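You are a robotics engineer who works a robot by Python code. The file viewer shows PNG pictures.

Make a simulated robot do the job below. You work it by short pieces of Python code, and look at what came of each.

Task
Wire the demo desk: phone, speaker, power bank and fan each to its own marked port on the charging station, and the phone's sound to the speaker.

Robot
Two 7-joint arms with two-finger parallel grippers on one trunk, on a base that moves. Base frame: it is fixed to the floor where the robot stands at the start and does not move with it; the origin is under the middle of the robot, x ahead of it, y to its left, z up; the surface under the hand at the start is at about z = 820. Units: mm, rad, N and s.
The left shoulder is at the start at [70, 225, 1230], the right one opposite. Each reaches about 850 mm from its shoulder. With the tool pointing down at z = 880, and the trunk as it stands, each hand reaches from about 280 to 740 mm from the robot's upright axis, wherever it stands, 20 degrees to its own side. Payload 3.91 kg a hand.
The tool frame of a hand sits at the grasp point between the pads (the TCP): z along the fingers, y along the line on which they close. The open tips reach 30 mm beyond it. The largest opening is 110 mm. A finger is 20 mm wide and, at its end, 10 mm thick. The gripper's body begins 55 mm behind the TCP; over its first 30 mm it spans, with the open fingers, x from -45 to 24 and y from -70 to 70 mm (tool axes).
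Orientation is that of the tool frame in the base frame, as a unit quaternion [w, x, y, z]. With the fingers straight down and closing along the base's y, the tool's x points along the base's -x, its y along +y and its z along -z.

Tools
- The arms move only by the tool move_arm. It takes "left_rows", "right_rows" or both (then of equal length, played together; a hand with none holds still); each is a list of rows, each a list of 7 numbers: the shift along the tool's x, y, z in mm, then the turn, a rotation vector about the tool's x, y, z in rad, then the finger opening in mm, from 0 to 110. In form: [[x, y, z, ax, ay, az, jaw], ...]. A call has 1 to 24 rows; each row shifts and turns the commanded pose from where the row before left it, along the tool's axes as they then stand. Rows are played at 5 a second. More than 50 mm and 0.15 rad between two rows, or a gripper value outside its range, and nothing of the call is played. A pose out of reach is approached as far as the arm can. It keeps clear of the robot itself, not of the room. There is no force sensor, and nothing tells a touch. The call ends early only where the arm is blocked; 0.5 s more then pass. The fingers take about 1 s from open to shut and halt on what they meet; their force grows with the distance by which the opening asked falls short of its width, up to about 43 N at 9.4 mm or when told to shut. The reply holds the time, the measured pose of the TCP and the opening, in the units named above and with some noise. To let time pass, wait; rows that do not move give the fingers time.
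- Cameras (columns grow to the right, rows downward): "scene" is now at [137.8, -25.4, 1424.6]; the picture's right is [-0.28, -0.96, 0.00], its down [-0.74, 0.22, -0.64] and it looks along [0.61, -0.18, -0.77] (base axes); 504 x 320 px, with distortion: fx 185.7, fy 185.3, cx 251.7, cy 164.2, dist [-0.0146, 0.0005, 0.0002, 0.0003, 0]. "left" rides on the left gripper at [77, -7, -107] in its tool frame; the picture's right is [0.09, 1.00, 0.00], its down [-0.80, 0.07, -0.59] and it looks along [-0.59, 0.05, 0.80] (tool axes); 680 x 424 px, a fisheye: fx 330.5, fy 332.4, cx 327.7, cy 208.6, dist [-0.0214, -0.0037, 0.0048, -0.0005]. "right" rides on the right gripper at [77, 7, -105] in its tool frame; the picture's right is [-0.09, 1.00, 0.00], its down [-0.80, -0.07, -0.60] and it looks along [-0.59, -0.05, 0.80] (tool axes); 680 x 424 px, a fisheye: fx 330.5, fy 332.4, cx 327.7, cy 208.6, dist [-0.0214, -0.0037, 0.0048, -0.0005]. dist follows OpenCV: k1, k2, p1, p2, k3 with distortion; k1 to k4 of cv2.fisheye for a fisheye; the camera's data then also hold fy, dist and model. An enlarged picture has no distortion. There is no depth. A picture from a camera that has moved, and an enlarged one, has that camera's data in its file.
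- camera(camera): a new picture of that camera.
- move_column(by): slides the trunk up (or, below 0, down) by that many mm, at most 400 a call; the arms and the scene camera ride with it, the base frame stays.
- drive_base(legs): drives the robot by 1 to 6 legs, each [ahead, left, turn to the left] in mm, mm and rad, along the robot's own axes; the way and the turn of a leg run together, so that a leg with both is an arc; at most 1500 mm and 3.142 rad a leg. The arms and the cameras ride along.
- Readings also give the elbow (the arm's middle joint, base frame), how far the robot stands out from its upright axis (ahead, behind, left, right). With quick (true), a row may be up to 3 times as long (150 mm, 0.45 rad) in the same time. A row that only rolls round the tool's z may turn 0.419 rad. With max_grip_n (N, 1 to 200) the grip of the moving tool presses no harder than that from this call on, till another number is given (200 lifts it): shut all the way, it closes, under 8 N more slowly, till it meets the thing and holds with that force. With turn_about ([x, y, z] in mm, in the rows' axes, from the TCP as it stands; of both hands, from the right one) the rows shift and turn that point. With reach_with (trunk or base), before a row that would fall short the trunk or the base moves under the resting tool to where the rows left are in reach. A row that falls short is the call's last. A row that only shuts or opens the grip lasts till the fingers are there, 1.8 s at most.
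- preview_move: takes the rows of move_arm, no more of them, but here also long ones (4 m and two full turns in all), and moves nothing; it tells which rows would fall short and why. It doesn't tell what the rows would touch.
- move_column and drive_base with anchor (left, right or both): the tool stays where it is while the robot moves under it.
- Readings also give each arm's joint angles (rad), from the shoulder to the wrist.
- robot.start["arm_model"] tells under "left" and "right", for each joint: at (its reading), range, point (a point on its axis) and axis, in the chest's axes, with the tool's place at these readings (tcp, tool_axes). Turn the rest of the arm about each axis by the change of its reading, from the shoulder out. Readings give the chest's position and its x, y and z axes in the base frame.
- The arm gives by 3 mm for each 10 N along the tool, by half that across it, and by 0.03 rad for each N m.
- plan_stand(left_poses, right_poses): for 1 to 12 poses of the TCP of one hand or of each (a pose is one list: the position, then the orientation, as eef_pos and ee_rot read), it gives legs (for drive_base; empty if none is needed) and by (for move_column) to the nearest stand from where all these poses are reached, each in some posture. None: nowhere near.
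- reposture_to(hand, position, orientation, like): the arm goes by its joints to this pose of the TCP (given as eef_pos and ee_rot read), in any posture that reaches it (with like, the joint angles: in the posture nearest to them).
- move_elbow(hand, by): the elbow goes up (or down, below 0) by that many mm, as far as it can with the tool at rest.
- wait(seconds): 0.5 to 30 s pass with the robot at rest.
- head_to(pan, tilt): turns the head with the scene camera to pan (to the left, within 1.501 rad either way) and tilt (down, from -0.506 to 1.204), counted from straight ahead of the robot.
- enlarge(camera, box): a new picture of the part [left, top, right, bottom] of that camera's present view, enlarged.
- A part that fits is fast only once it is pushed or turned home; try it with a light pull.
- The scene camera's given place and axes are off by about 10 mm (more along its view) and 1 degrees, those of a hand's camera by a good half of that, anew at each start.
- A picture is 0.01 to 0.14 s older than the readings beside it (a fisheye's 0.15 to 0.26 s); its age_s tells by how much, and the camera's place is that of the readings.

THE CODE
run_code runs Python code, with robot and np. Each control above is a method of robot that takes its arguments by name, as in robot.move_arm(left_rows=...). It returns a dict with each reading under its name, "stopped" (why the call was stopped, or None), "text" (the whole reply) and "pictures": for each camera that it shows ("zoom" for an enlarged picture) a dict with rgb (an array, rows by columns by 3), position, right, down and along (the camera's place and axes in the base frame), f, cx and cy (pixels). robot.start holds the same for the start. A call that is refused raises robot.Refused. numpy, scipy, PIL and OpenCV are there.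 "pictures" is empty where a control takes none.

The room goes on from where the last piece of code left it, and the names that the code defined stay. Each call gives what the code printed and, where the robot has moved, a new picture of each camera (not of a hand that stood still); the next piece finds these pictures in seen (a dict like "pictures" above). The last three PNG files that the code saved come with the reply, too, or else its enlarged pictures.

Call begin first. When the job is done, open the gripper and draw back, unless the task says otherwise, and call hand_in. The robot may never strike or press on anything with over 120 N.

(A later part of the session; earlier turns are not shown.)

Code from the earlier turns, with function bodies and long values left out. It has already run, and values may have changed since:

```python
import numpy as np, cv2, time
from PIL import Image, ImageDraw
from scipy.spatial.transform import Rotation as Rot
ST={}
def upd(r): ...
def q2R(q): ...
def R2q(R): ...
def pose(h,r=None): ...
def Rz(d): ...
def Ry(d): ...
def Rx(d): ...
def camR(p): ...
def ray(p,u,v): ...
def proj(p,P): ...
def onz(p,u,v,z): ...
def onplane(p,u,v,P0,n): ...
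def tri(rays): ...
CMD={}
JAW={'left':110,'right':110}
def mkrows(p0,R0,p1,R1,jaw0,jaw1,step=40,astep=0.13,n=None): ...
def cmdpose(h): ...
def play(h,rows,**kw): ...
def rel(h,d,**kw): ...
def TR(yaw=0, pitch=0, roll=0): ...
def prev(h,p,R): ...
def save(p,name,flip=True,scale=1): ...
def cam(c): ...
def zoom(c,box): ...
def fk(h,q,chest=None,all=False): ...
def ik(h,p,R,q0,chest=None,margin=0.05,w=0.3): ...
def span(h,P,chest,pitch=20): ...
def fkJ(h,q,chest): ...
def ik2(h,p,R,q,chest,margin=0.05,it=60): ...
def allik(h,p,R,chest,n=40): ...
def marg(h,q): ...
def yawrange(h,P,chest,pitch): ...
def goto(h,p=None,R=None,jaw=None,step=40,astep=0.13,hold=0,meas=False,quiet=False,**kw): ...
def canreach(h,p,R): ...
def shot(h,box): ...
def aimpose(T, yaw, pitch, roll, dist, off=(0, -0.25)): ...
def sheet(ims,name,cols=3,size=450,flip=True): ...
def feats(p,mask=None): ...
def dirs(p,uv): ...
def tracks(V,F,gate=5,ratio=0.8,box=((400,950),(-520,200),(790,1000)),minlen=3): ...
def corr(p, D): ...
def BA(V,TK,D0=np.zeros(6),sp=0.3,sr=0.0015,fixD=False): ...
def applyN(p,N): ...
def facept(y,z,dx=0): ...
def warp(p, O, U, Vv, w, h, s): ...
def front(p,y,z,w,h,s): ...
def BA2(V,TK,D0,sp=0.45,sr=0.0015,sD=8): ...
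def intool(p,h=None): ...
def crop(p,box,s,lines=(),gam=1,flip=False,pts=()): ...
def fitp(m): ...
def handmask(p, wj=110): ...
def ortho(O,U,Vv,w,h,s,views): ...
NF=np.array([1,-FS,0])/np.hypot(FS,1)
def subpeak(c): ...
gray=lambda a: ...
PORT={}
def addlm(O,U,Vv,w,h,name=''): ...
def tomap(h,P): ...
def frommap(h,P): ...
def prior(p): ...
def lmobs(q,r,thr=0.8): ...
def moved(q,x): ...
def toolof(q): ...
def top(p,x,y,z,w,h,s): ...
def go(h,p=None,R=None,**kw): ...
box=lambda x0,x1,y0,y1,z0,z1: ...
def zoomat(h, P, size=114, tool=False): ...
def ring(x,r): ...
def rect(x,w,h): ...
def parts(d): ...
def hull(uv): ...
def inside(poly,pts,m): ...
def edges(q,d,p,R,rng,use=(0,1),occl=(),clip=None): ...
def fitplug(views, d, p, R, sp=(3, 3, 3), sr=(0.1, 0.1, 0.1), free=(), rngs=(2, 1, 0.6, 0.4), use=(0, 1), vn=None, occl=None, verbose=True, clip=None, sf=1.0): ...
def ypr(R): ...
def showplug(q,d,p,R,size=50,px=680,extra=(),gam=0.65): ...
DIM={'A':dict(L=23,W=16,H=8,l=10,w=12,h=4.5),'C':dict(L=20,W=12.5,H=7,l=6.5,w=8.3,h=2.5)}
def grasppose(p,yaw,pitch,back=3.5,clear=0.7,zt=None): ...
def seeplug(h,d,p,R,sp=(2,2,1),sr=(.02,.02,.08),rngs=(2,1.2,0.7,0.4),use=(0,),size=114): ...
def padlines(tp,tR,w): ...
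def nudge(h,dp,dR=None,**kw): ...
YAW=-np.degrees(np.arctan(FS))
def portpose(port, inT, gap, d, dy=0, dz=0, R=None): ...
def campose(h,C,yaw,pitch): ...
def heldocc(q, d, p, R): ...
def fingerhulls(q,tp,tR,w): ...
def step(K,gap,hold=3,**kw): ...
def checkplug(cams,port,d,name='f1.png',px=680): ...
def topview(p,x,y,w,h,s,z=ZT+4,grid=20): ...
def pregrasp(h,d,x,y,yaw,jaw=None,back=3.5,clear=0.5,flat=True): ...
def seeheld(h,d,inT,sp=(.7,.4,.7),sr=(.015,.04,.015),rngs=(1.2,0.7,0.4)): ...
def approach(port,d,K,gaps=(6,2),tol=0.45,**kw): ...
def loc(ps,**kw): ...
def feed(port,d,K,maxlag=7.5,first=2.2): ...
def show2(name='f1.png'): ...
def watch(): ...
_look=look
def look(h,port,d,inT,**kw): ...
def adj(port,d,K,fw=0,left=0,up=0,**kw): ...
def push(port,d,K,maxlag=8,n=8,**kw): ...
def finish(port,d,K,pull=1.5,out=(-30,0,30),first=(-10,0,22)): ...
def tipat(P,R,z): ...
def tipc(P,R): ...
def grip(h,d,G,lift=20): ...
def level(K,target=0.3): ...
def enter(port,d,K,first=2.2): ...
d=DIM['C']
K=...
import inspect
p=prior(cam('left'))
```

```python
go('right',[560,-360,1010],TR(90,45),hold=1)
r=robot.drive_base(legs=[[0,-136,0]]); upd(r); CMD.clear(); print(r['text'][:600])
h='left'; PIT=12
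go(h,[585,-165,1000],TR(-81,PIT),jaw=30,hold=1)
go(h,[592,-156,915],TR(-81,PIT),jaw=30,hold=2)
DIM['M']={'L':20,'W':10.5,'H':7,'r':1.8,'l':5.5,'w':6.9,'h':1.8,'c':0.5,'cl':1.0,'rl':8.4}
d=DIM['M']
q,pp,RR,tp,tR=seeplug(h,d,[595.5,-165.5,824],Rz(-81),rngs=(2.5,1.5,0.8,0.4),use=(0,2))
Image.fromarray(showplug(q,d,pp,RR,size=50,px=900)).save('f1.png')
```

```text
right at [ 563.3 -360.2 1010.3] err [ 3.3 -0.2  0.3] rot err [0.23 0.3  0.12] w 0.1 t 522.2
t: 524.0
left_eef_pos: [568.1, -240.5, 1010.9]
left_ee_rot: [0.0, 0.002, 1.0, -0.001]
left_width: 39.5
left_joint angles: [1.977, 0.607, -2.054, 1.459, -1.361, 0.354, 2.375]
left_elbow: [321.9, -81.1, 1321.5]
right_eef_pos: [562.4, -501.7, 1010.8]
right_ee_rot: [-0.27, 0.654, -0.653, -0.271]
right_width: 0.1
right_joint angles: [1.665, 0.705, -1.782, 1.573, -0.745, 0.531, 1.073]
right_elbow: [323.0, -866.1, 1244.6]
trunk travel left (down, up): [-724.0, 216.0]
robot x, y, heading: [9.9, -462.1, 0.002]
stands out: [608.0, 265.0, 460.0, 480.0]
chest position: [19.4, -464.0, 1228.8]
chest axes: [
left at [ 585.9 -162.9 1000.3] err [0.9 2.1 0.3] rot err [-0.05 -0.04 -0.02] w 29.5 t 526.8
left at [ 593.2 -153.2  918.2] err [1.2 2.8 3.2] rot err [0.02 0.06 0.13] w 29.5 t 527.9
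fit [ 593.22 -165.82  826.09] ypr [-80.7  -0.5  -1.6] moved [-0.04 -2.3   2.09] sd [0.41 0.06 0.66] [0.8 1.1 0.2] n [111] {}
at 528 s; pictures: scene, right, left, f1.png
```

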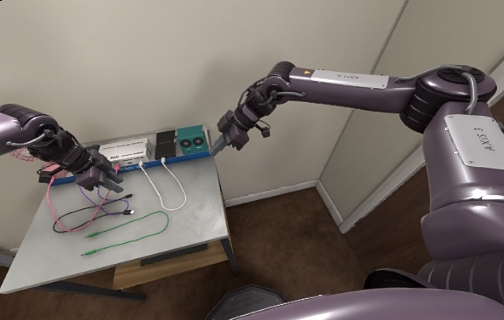

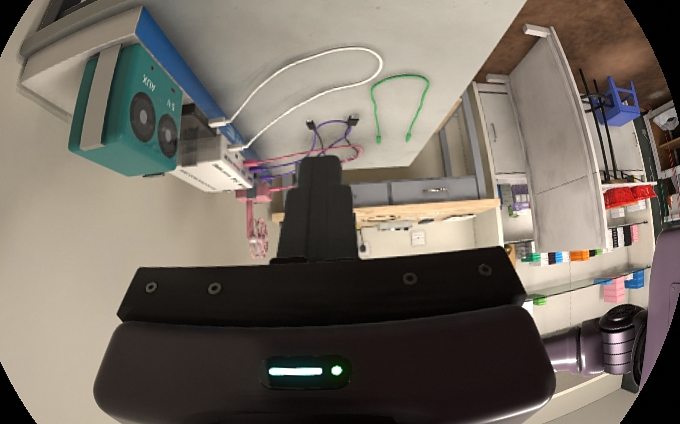

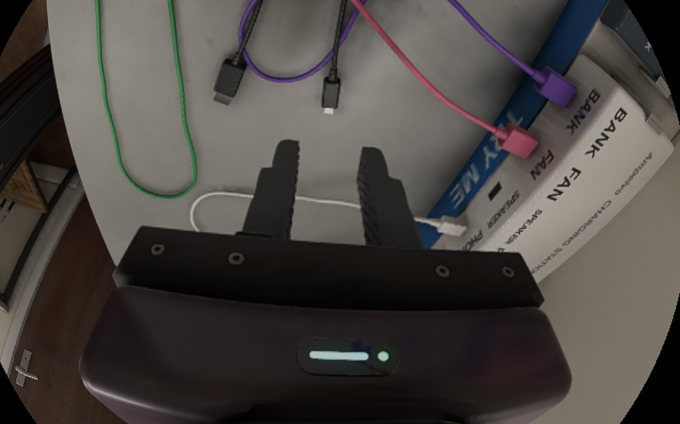

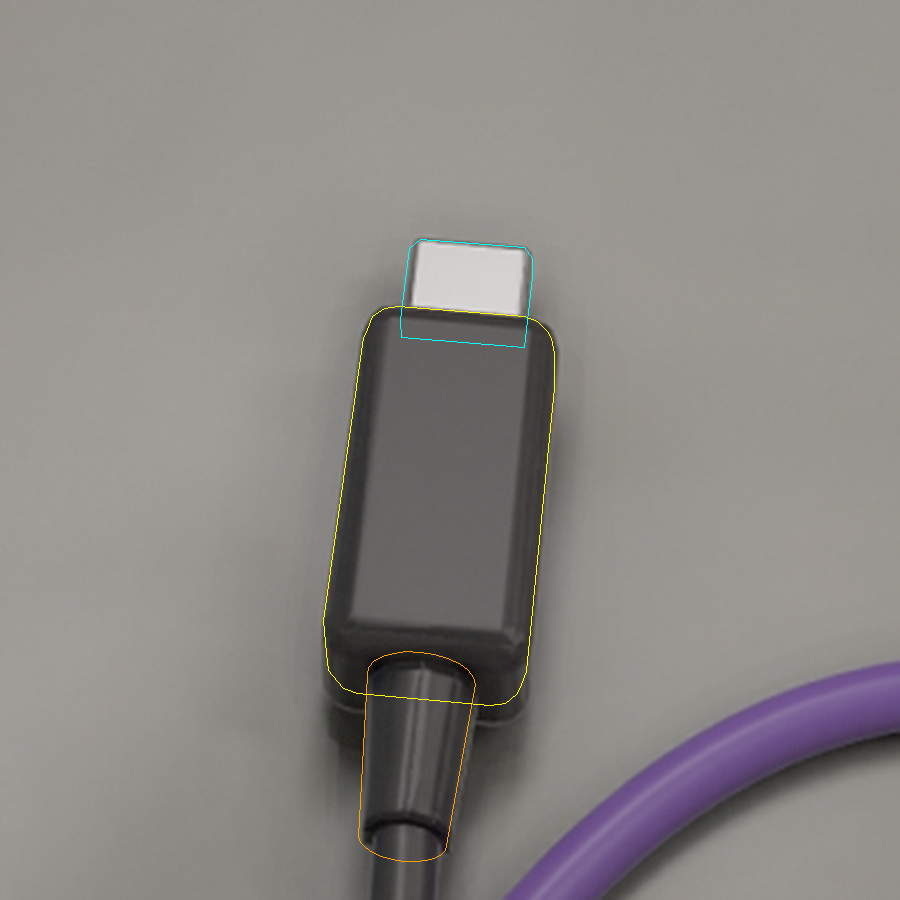

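```python
vs=[q]
go(h,[592,-175,885],TR(-81,PIT+15),hold=2)
q2,pp2,RR2,tp,tR=seeplug(h,d,pp,RR,use=(0,2)); vs.append(q2)
go(h,[592,-140,885],TR(-50,PIT),hold=2)
q3,pp3,RR3,tp,tR=seeplug(h,d,pp,RR,use=(0,2)); vs.append(q3)
for v,p_,R_ in [(q,pp,RR),(q2,pp2,RR2),(q3,pp3,RR3)]:
    dd,pf,Rf,N=fitplug([v],d,[p_[0],p_[1],825],R_,sp=(2,2,1),sr=(.02,.01,.05),free=('L','W','H'),rngs=(2,1.5,1,0.5),use=(0,2))
Image.fromarray(np.hstack([showplug(q2,d,pp2,RR2,size=50),showplug(q3,d,pp3,RR3,size=50)])).save('f1.png')
```

```text
left at [ 592.4 -172.2  885.5] err [0.4 2.8 0.5] rot err [-0.06 -0.15  0.12] w 29.5 t 528.9
fit [ 594.52 -164.47  828.31] ypr [-80.3   2.1  -0.5] moved [-1.14  1.43  2.25] sd [0.42 0.07 0.42] [0.8 0.7 0.2] n [106] {} 
left at [ 591.6 -137.3  884.8] err [-0.4  2.7 -0.2] rot err [-0.16 -0.08  0.16] w 29.5 t 530.4
fit [ 594.43 -164.99  828.61] ypr [-81.    0.8  -1.5] moved [-0.65  1.25  2.55] sd [0.52 0.33 0.71] [1.1 1.  0.4] n [84] {} 
fit [ 593.37 -166.28  825.17] ypr [-80.3  -0.5  -0.8] moved [0.47 0.07 0.17] sd [0.6  0.09 0.93] [0.9 0.6 0.2] n [121] {'L': np.float64(20.85), 'W': np.float64(10.7), 'H': np.float64(7.28)} 
fit [ 595.02 -166.27  825.43] ypr [-80.4   2.   -0. ] moved [1.86 0.18 0.37] sd [0.75 0.1  0.83] [0.7 0.6 0.2] n [117] {'L': np.float64(20.98), 'W': np.float64(10.52), 'H': np.float64(9.02)} 
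fit [ 595.29 -166.7   825.44] ypr [-82.3   0.8  -1.2] moved [1.82 0.57 0.43] sd [0.61 0.36 0.89] [1.1 0.6 0.3] n [97] {'L': np.float64(20.26), 'W': np.float64(11.12), 'H': np.float64(8.17)}
at 530 s; pictures: scene, left, f1.png
```

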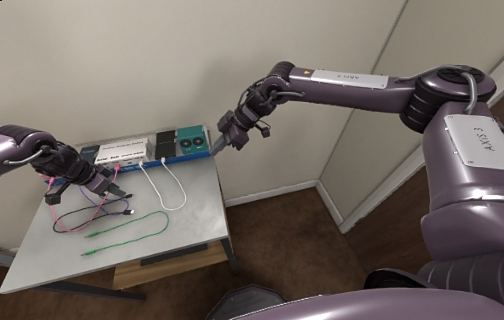

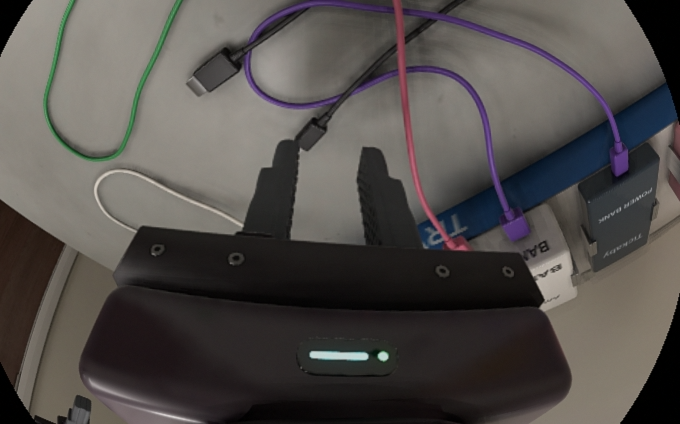

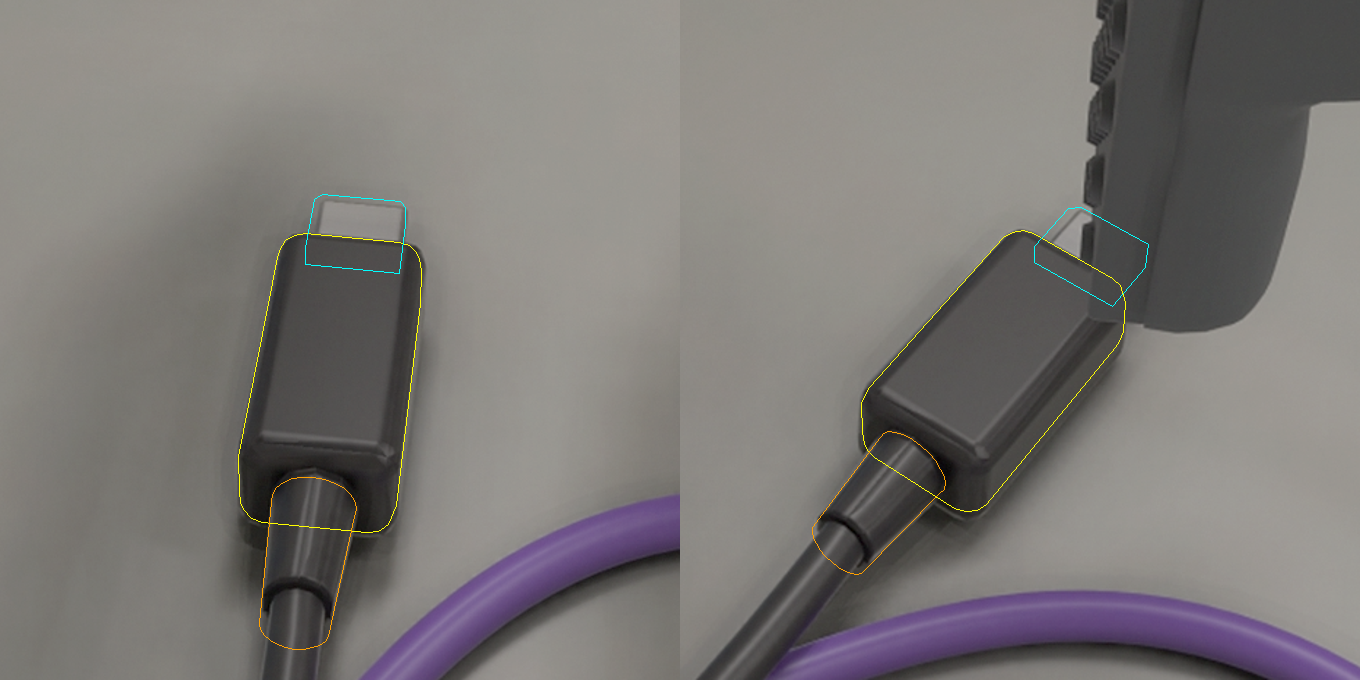

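```python
d.update(L=20.5,W=10.9,H=7.8,rl=7.2)
go(h,[592,-156,905],TR(-81,PIT),hold=2)
G=pregrasp(h,d,594.5,-166.3,-80.5,back=3.5,clear=0,flat=False)
```

```text
left at [ 593.7 -152.9  904.9] err [ 1.7  3.1 -0.1] rot err [-0.12 -0.13 -0.02] w 29.5 t 531.9
fit [ 594.56 -166.76  824.28] ypr [-80.8   1.1   1.2] moved [ 0.46 -0.02 -0.62] sd [0.45 0.05 0.59] [0.9 1.6 0.2] n [127] {} 
left at [ 591.8 -146.5  866.7] err [0.359 0.989 0.9  ] rot err [-0.15  0.08  0.18] w 23.8 t 533.0
fit [ 595.34 -167.24  824.44] ypr [-80.1   0.1   1.5] moved [0.6  0.7  0.14] sd [0.51 0.05 0.55] [0.8 1.  0.2] n [122] {} 
left at [ 592.1 -146.   855.5] err [-0.482  2.638  0.174] rot err [-0.18  0.01  0.02] w 23.8 t 533.9
fit [ 594.21 -167.23  823.75] ypr [-80.8  -0.3  -0.2] moved [-0.2  -1.13 -0.67] sd [0.34 0.06 0.34] [0.8 0.7 0.2] n [111] {} 
to go [-0.31 -1.55 -3.48] [ 0.1  0.1 -0.4]
at 534 s; pictures: scene, left, f1.png
```

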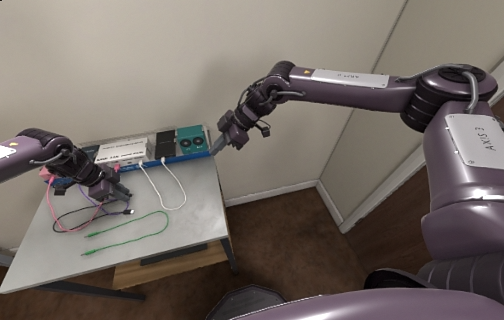

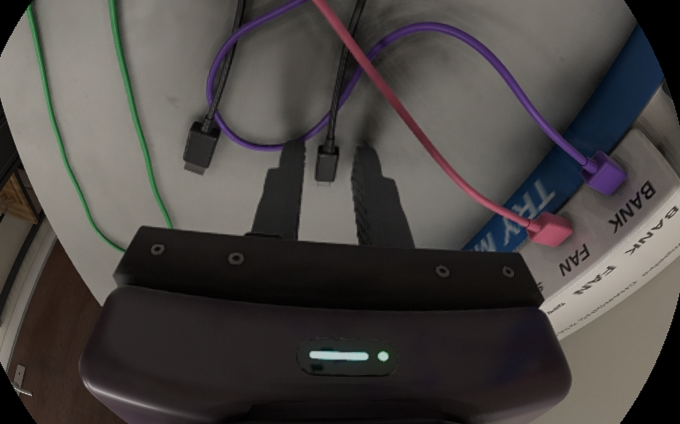

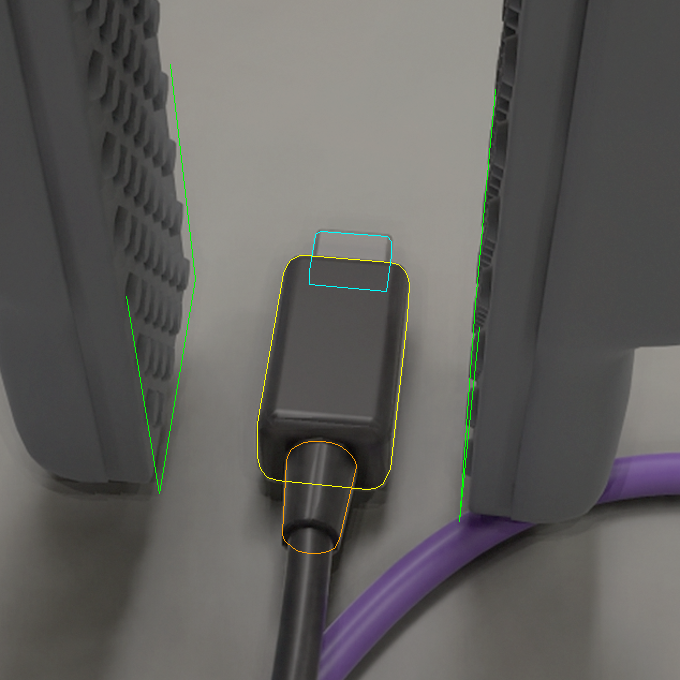

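```python
ax=G['R'][:,0].copy(); ax[2]=0; ax/=np.linalg.norm(ax)
dp=G['dp'].copy()
nudge(h,[0,0,3],step=5,hold=0,quiet=True)
nudge(h,ax*15+[dp[0],dp[1],0],step=8,hold=1)
nudge(h,[0,0,dp[2]-3+1.0],step=4,hold=2)
nudge(h,-ax*20,step=4,hold=1)
nudge(h,ax*5,step=4,hold=2)
q,pp,RR,tp,tR=seeplug(h,d,G['p'],G['R'],sr=G['sr'],use=(0,2))
gp,gR=grasppose(pp,ypr(RR)[0],PIT,3.5,0,pp[2]-d['H']/2); print('to go',(gp-tp).round(2))
Image.fromarray(showplug(q,d,pp,RR,size=60,extra=padlines(tp,tR,JAW[h]))).save('f1.png')
G.update(p=pp,R=RR,dp=gp-tp)
```

```text
left at [ 595.9 -162.7  857.7] err [ 1.236  2.299 -0.626] rot err [-0.02  0.02  0.02] w 23.8 t 535.5
left at [ 594.7 -163.6  852. ] err [ 0.036  1.399 -0.844] rot err [-0.18  0.01  0.02] w 23.8 t 536.5
left at [ 592.5 -143.1  851.7] err [ 1.02   2.154 -1.144] rot err [-0.18  0.01  0.02] w 23.8 t 538.0
left at [ 593.7 -148.7  853. ] err [1.424 1.491 0.156] rot err [-0.18  0.01  0.02] w 23.8 t 539.0
fit [ 592.15 -165.36  822.74] ypr [-84.4   0.4   7.6] moved [-2.17 -1.73 -1.02] sd [0.41 0.14 0.68] [1.5 2.7 0.4] n [66] {} 
to go [-4.28  2.72 -1.1 ]
at 539 s; pictures: scene, f1.png
```

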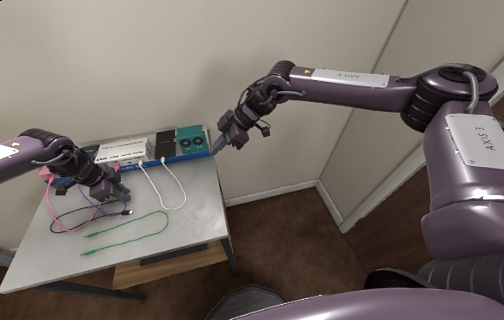

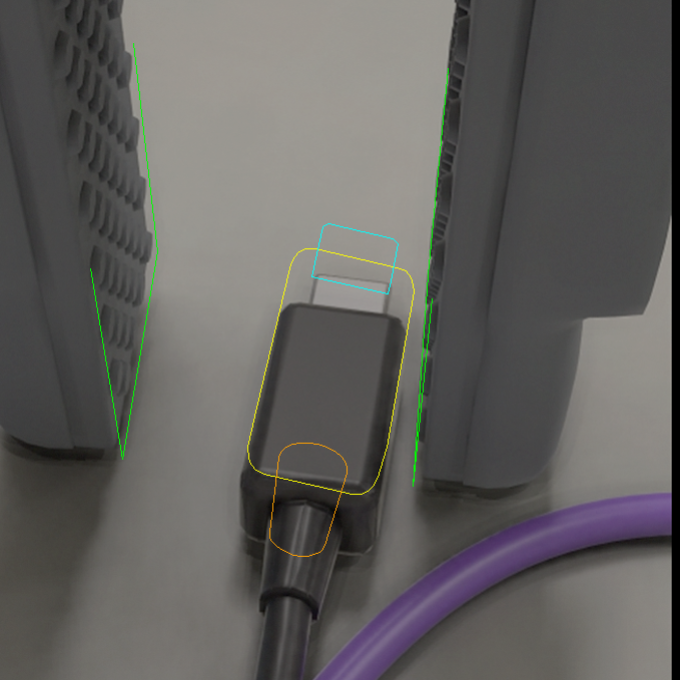

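```python
q,pp,RR,tp,tR=seeplug(h,d,[590.5,-161,824.2],Rz(-82),sr=(.03,.02,.05),use=(0,2))
gp,gR=grasppose(pp,ypr(RR)[0],PIT,2.5,0,pp[2]-d['H']/2); print('to go',(gp-tp).round(2),np.degrees(Rot.from_matrix(gR@tR.T).as_rotvec()).round(1))
Image.fromarray(showplug(q,d,pp,RR,size=60,extra=padlines(tp,tR,JAW[h]))).save('f1.png')
G.update(p=pp,R=RR,dp=gp-tp,back=2.5)
```

```text
fit [ 591.51 -159.51  822.63] ypr [-83.8   0.4   1.9] moved [-1.33  1.21 -1.57] sd [0.38 0.04 0.4 ] [0.7 0.7 0.2] n [117] {} 
to go [-5.    7.56 -1.22] [-0.   0.2 -3.5]
at 539 s; pictures: f1.png
```

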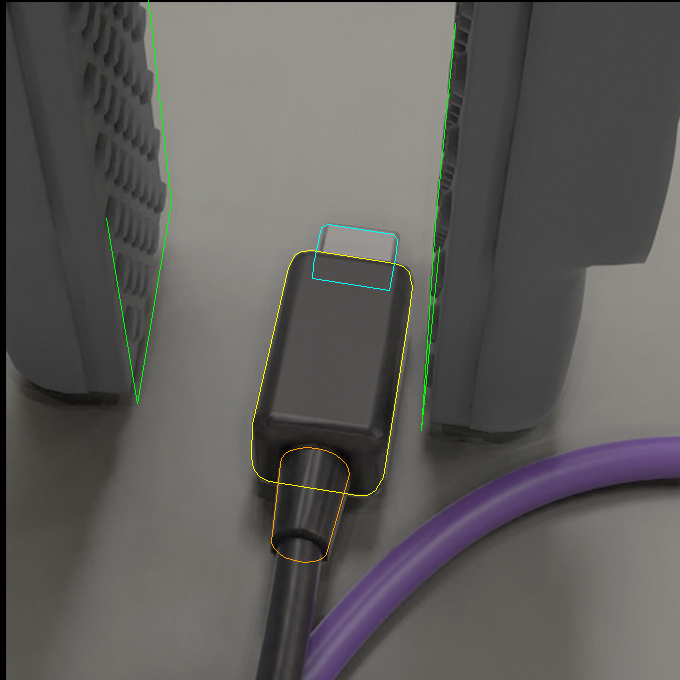

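```python
ax=RR[:,0].copy(); ax[2]=0; ax/=np.linalg.norm(ax)
dp=gp-tp; lat=dp-ax*(dp@ax); lat[2]=-0.5
nudge(h,lat,gR@tR.T,jaw=17,step=3,hold=2)
go(h,jaw=0,hold=2); nudge(h,[0,0,14],step=7); nudge(h,ax*35,step=12,hold=1); nudge(h,[0,0,-13],step=5,hold=1)
go(h,jaw=24,hold=3); nudge(h,[0,0,6],step=6,hold=1)
p0=pp+ax*35; p0[2]=824
q,pp,RR,tp,tR=seeplug(h,d,p0,Rz(-83.8),sr=(.03,.02,.05),rngs=(2.5,1.5,0.8,0.4),use=(0,2))
Image.fromarray(showplug(q,d,pp,RR,size=60,extra=padlines(tp,tR,JAW[h]))).save('f1.png')
```

```text
left at [ 589.  -148.7  852.2] err [ 0.862  1.937 -0.144] rot err [-0.24  0.03  0.1 ] w 16.6 t 539.9
left at [ 589.2 -148.9  852.1] err [ 1.062  1.737 -0.244] rot err [-0.24  0.03  0.1 ] w 9.6 t 541.1
left at [ 588.3 -148.7  863.3] err [ 0.162  1.937 -3.044] rot err [-0.24  0.03  0.1 ] w 9.6 t 541.9
left at [ 592.  -184.5  866.7] err [0.109 0.935 0.356] rot err [-0.07  0.05  0.18] w 9.6 t 542.8
left at [ 592.8 -183.1  853.7] err [0.909 2.335 0.356] rot err [-0.24  0.03  0.1 ] w 9.6 t 543.9
left at [ 592.9 -183.6  853.7] err [1.009 1.835 0.356] rot err [-0.16  0.11  0.09] w 23.7 t 545.3
left at [ 592.4 -183.   858.8] err [ 0.509  2.435 -0.544] rot err [-0.16  0.11  0.09] w 23.7 t 546.0
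fit [ 593.31 -192.44  823.39] ypr [-85.1  -0.6  -1.2] moved [-2.07 -1.74 -0.61] sd [0.62 0.07 0.72] [1.1 1.  0.3] n [59] {}
at 546 s; pictures: scene, left, f1.png
```

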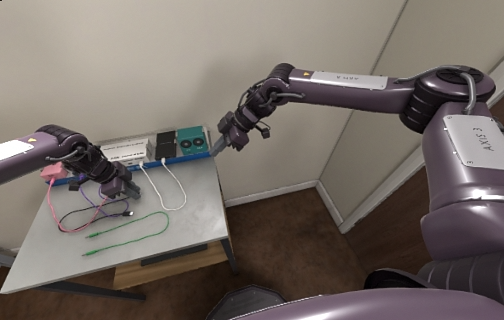

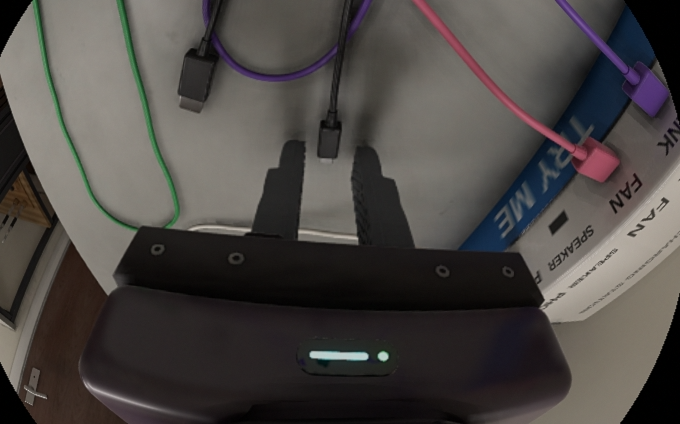

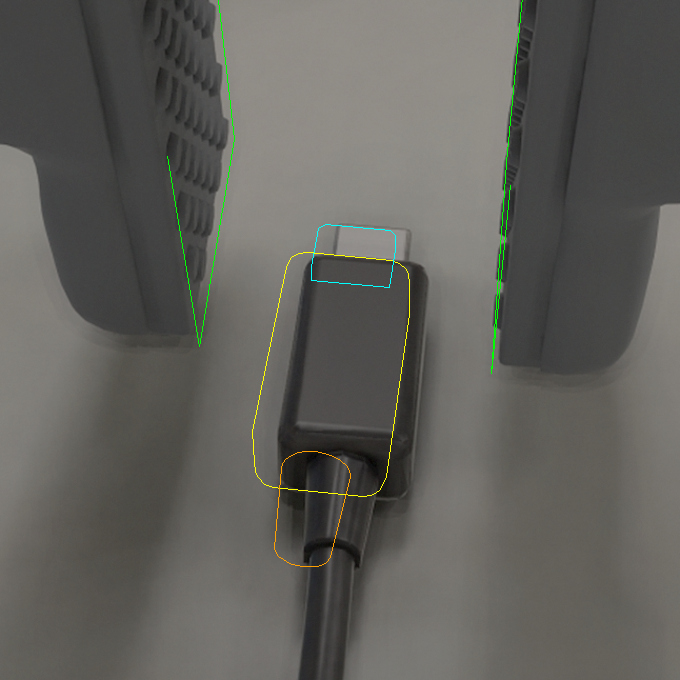

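```python
G=pregrasp(h,d,591.7,-192.5,-83,back=3.5,clear=0,flat=False)
```

```text
fit [ 591.82 -192.8   823.19] ypr [-83.6  -0.5   0. ] moved [ 0.31  0.08 -1.71] sd [0.3  0.06 0.32] [0.8 0.7 0.2] n [119] {} 
left at [ 590.4 -169.5  864.1] err [ 0.769  3.899 -0.615] rot err [-0.12  0.07 -0.24] w 23.7 t 546.8
fit [ 593.9  -194.    822.86] ypr [-83.4  -0.1   1.7] moved [ 1.43  1.93 -0.32] sd [0.55 0.05 0.55] [0.9 1.  0.2] n [106] {} 
left at [ 592.  -175.1  854.4] err [ 0.223  2.286 -0.127] rot err [-0.21  0.17  0.08] w 23.7 t 547.6
fit [ 593.29 -193.72  823.32] ypr [-83.6   0.7   1.1] moved [-0.34 -0.56  0.48] sd [0.52 0.04 0.5 ] [0.9 0.9 0.2] n [111] {} 
to go [ 0.03  0.18 -4.24] [ 0.1 -0.1 -0.3]
at 548 s; pictures: scene, left, f1.png
```

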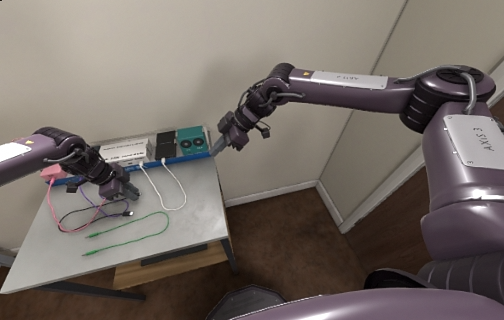

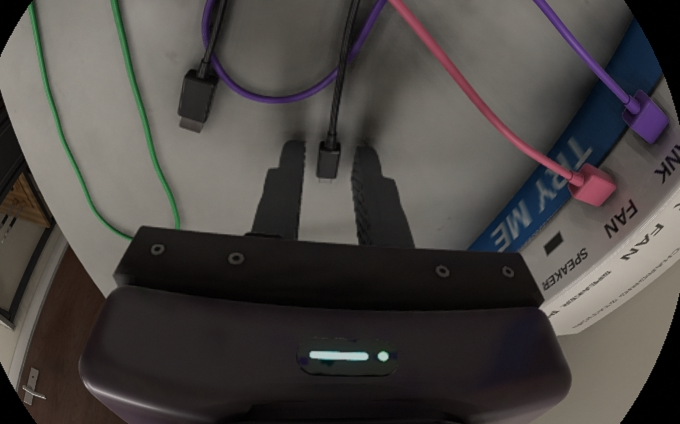

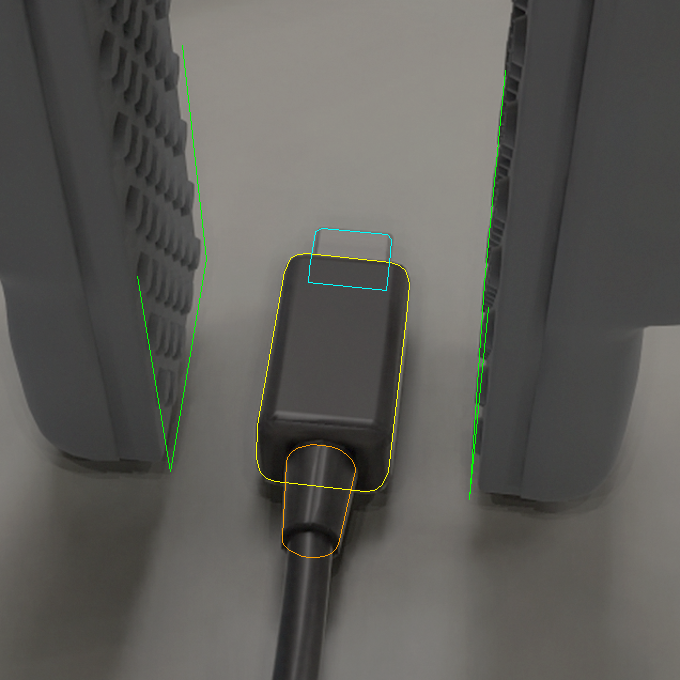

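```python
G['dp'][2]+=0.5
inT=grip(h,d,G)
```

```text
left at [ 591.7 -175.2  851.4] err [-0.103  2.002  0.611] rot err [-0.29  0.09  0.09] w 23.7 t 548.3
fit [ 593.09 -193.49  823.63] ypr [-83.4   0.5   1.1] moved [-0.25 -0.17  0.32] sd [0.51 0.05 0.49] [0.9 0.9 0.2] n [112] {} 
to go [ 0.34  0.47 -1.  ]
left at [ 591.8 -175.3  851.4] err [-0.343  1.435  1.615] rot err [-0.21  0.17  0.08] w 23.6 t 549.0
fit [ 593.06 -193.44  823.72] ypr [-83.5   0.5   1.1] moved [-0.05 -0.02  0.09] sd [0.49 0.05 0.48] [0.8 0.8 0.2] n [108] {} 
in tool [-12.647   0.15   31.798]
left at [ 593.9 -174.9  851. ] err [1.757 1.835 1.215] rot err [-0.11 -0.24 -0.04] w 9.5 t 550.4
left at [ 592.3 -174.6  868.5] err [ 0.157  2.135 -1.285] rot err [-0.14  0.09  0.01] w 9.5 t 551.2
held [-12.53   0.06  31.75] ypr rel [-1.   2.  -0.1]
at 551 s; pictures: scene, left, f1.png
```

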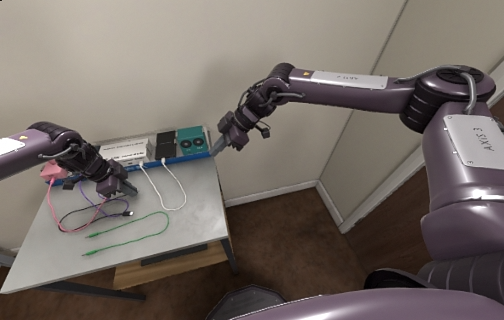

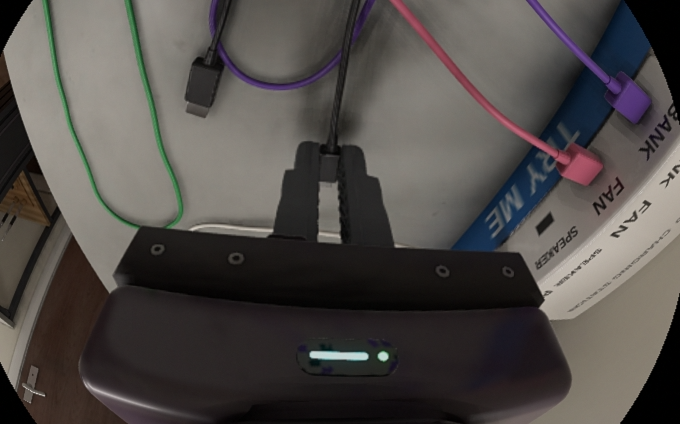

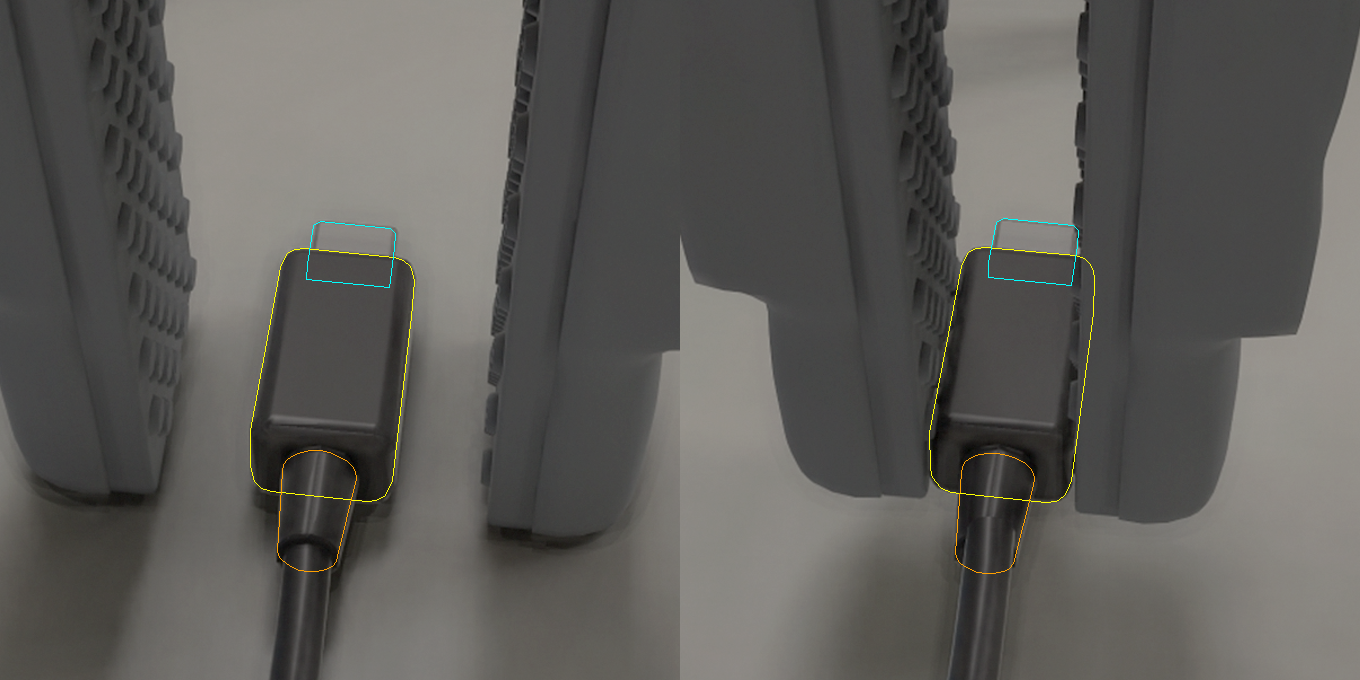

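```python
go(h,[585,-220,890],TR(-85,PIT),step=12)
go(h,[580,-310,895],TR(-85,PIT),step=15,hold=2)
z=zoom('scene',[10,110,240,290]); save(z,'f1.png',flip=False)
```

```text
left at [ 586.5 -219.1  889.6] err [ 1.5  0.9 -0.4] rot err [-0.11  0.14  0.28] w 9.5 t 552.5
left at [ 581.2 -308.3  894. ] err [ 1.2  1.7 -1. ] rot err [-0.11  0.14  0.28] w 9.5 t 554.5
at 555 s; pictures: scene, left, f1.png
```

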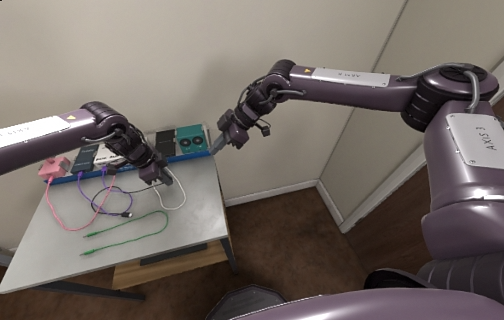

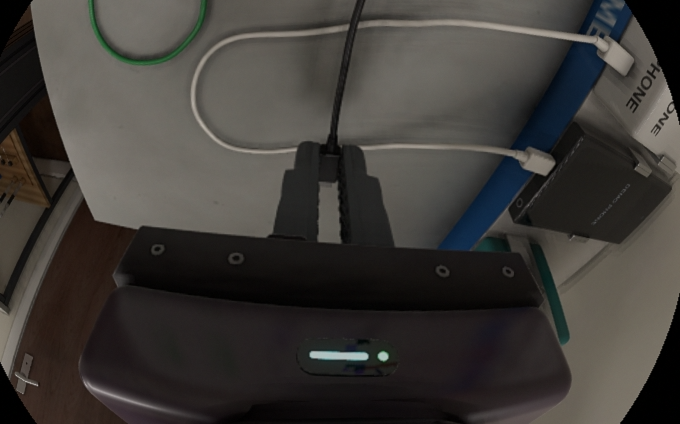

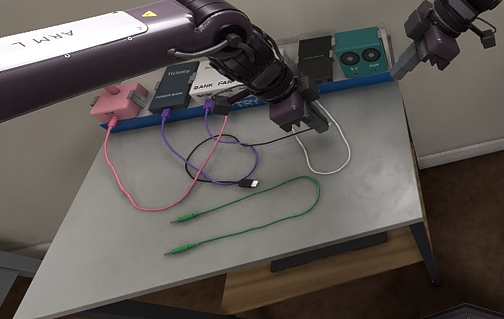

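```python
go(h,[580,-385,910],TR(-88,PIT),step=15,hold=1)
p_,R_=campose('right',[590,-600,900],90,54); print(p_)
go('right',p_+[0,0,40],R_); go('right',p_,R_,hold=2)
tp,tR=pose(h); P=tp+tR@inT[0]
z1=zoomat('right',P,size=50); 
sheet([z1],'f1.png',cols=1,size=800)
```

```text
left at [ 580.2 -385.   909.6] err [ 0.2  0.  -0.4] rot err [-0.1  -0.01  0.28] w 9.5 t 556.8
[ 600.551 -453.887  899.963]
right at [ 600.2 -450.6  940. ] err [-0.351  3.287  0.037] rot err [-0.    0.07  0.22] w 0.1 t 557.9
right at [ 601.2 -454.4  899.9] err [ 0.649 -0.513 -0.063] rot err [-0.04  0.11  0.15] w 0.1 t 558.8
at 559 s; pictures: scene, right, left, f1.png
```

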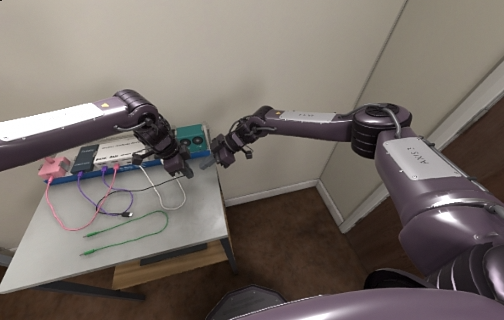

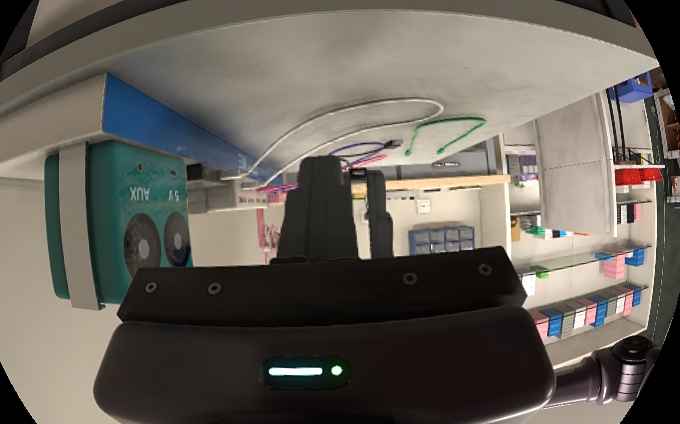

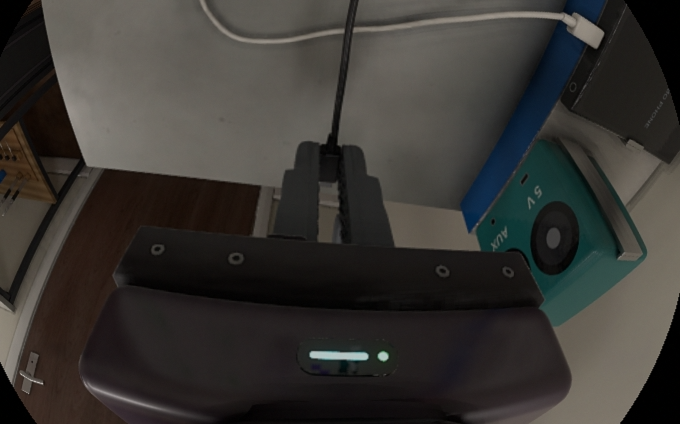

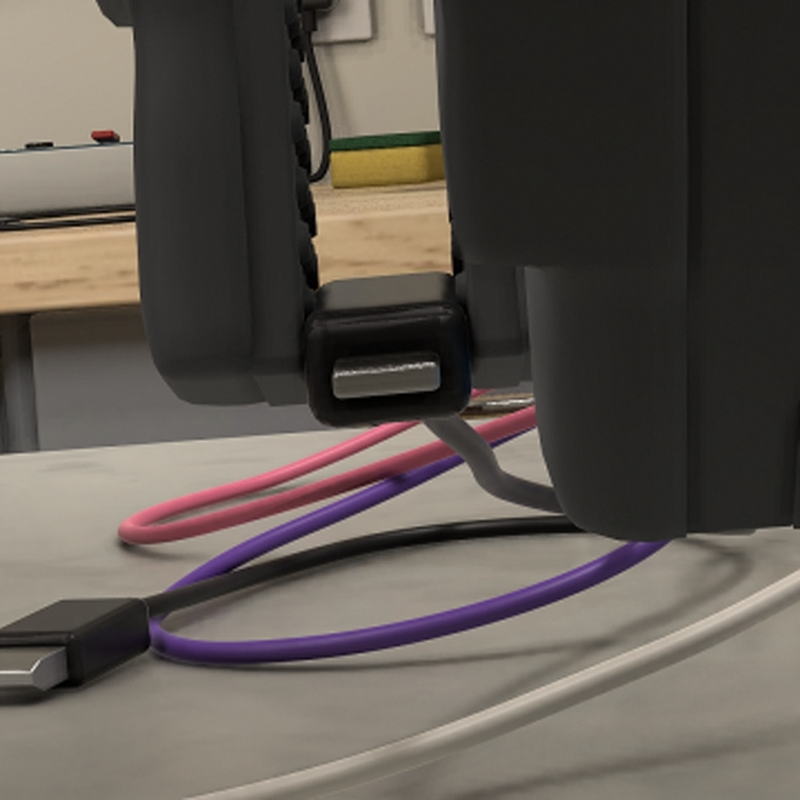

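```python
p_,R_=campose('right',[615,PORT['spk'][1]-255,947],90,45); print(p_)
go('right',p_,R_,hold=1)
go(h,[610,-388,905],TR(-45,PIT),step=15)
tp_,tR_=portpose('spk',inT,30,d,R=TR(YAW,PIT)); print(tp_)
go(h,tp_+[-10,0,0],tR_,step=15)
tp_,tR_=portpose('spk',inT,12,d,R=TR(YAW,PIT))
go(h,tp_,tR_,step=10,hold=2)
K=look(h,'spk',d,inT)
```

```text
[ 625.551 -501.389  924.107]
right at [ 627.7 -502.6  925.9] err [ 2.149 -1.211  1.793] rot err [0.26 0.33 0.05] w 0.1 t 559.6
left at [ 611.5 -386.9  905.2] err [1.5 1.1 0.2] rot err [-0.18  0.15 -0.06] w 9.5 t 561.2
[ 654.574 -389.442  898.218]
left at [ 645.3 -386.9  897.4] err [ 0.726  2.542 -0.818] rot err [-0.11  0.07  0.12] w 9.5 t 562.9
left at [ 674.  -386.8  899.3] err [1.43  3.044 1.082] rot err [-0.2  -0.06 -0.12] w 9.5 t 564.3
tip-port (in,left,up) [-9.54  2.23  1.8 ] plug ypr [-1.1  1.1 -0.7] in tool [-12.53   0.05  31.87] [-0.9  1.2 -0.3] tcp-read [ 1.1 -0.6  0.9]
at 564 s; pictures: scene, right, left, f1.png
```

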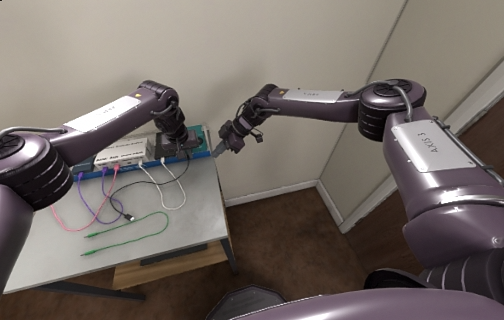

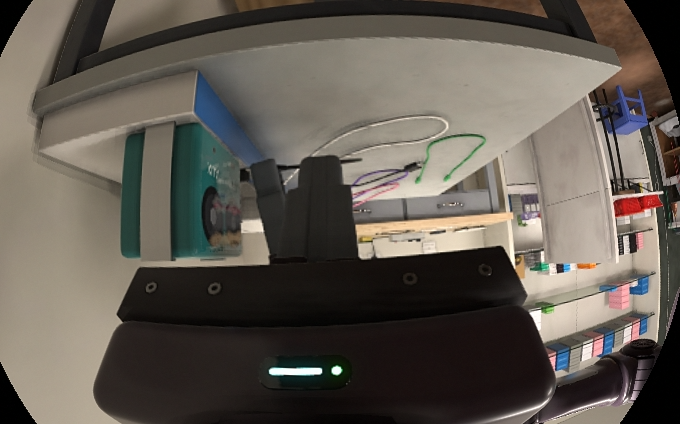

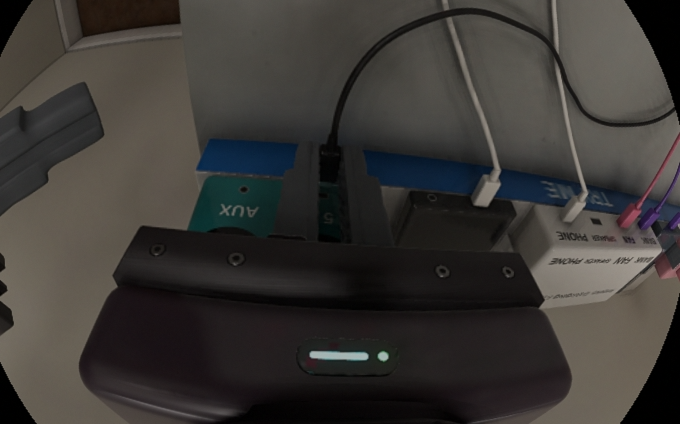

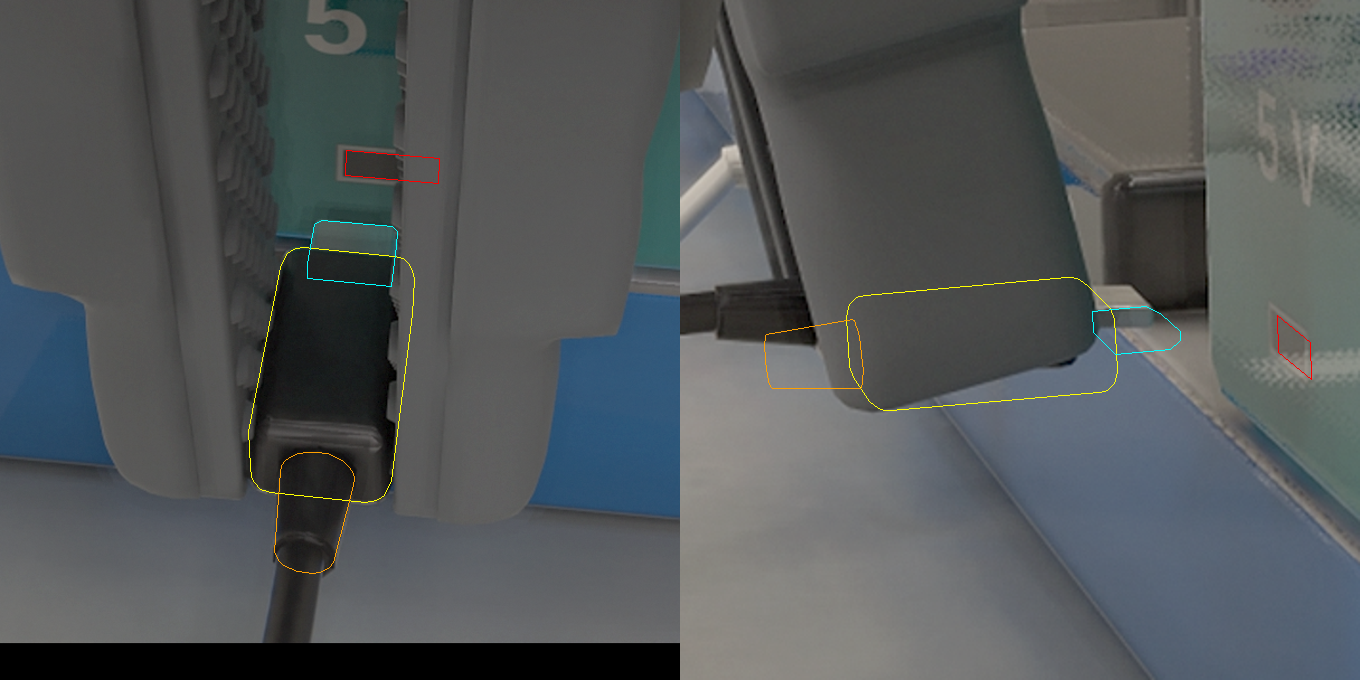

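```python
print(K.keys())
import linecache
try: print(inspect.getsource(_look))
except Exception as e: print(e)
print({k:type(v) for k,v in K.items()})
```

```text
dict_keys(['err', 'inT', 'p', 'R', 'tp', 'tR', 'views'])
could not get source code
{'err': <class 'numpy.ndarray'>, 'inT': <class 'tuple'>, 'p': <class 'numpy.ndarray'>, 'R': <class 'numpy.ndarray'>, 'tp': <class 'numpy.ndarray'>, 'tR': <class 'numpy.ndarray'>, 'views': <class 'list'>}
at 564 s; pictures: none, as the robot has not moved
```

```python
vs=K['views']; print(len(vs))
ray=K['p']-np.array(vs[0]['position']); print(np.linalg.norm(ray)); ray/=np.linalg.norm(ray)
d2=dict(d); d2.update(L=20.0,W=10.65,H=7.5,rl=7.2)
p0=K['p']-ray*3.6
w_=ST['left_width']
oc0=heldocc(vs[0],d2,p0,K['R'])+fingerhulls(vs[0],K['tp'],K['tR'],w_)[0:][:2]
oc1=fingerhulls(vs[1],K['tp'],K['tR'],w_)
dd,pf,Rf,N=fitplug(vs[:2],d2,p0,K['R'],sp=(1,.5,1),sr=(.015,.04,.015),free=('l','rl','L','H'),rngs=(1.2,0.8,0.5,0.35),use=(0,1,2),occl=[oc0,oc1])
Image.fromarray(np.hstack([showplug(v,dd,pf,Rf,size=50) for v in vs[:2]])).save('f1.png')
print(K['tR'].T@(pf-K['tp']))
```

```text
2
175.8614604643556
fit [ 691.03 -388.19  874.09] ypr [-2.1 -3.  -0.4] moved [-0.42 -0.04 -0.16] sd [0.16 0.08 0.07] [0.6 0.2 0.2] n [46, 38] {'l': np.float64(6.43), 'rl': np.float64(6.96), 'L': np.float64(20.24), 'H': np.float64(8.14)} 
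[-10.209  -0.202  28.887]
at 564 s; pictures: f1.png
```

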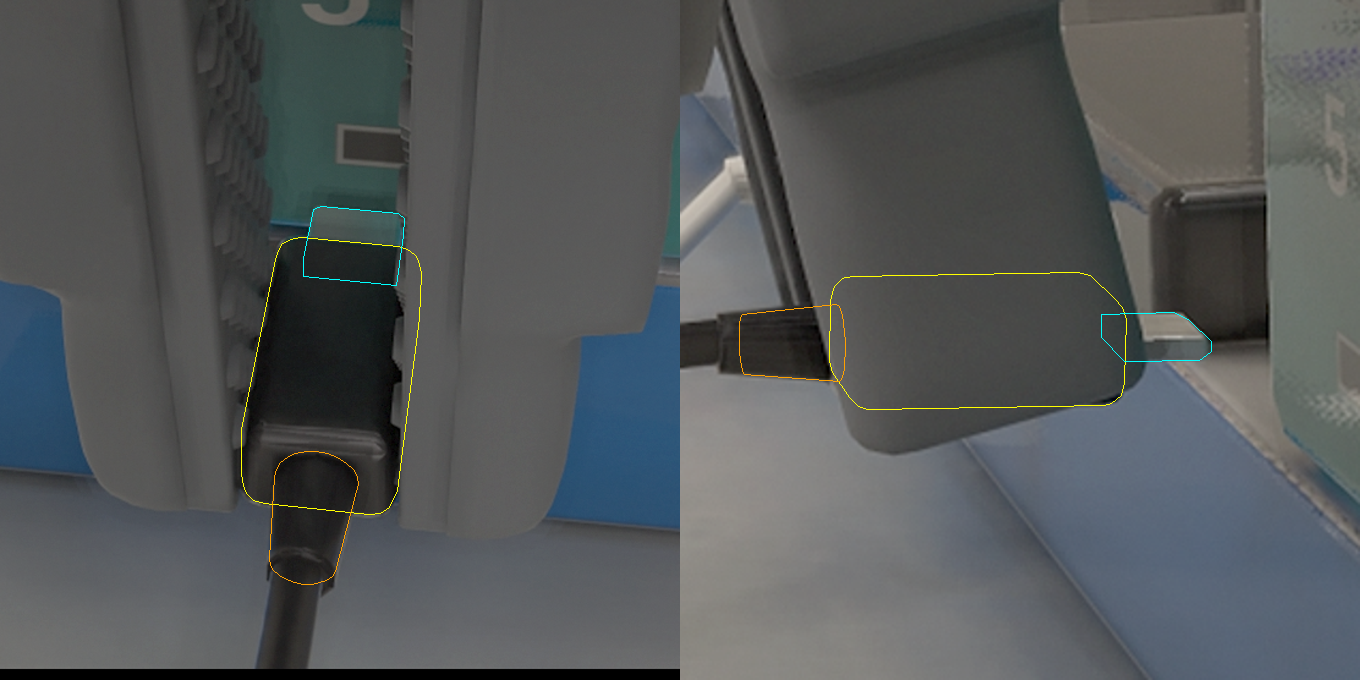

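```python
d2=dict(dd); d2.update(rl=8.4,H=7.7,l=5.9,L=20.5)
oc0=heldocc(vs[0],d2,pf,Rf)+fingerhulls(vs[0],K['tp'],K['tR'],w_)[0:][:2]
dd,pf,Rf,N=fitplug(vs[:2],d2,pf+NF*0.4,Rf,sp=(1,.5,1),sr=(.015,.04,.015),free=('l','L','W'),rngs=(1.0,0.7,0.5,0.35),use=(0,1,2),occl=[oc0,oc1])
print(K['tR'].T@(pf-K['tp']))
Image.fromarray(np.hstack([showplug(v,dd,pf,Rf,size=44,extra=padlines(K['tp'],K['tR'],w_)) for v in vs[:2]])).save('f2.png')
```

```text
fit [ 691.28 -388.18  874.04] ypr [-2.2 -3.2 -0.2] moved [-0.15  0.01 -0.06] sd [0.08 0.09 0.07] [0.6 0.2 0.2] n [45, 39] {'l': np.float64(6.24), 'L': np.float64(20.65), 'W': np.float64(10.93)} 
[-10.442  -0.19   28.986]
at 564 s; pictures: f2.png
```

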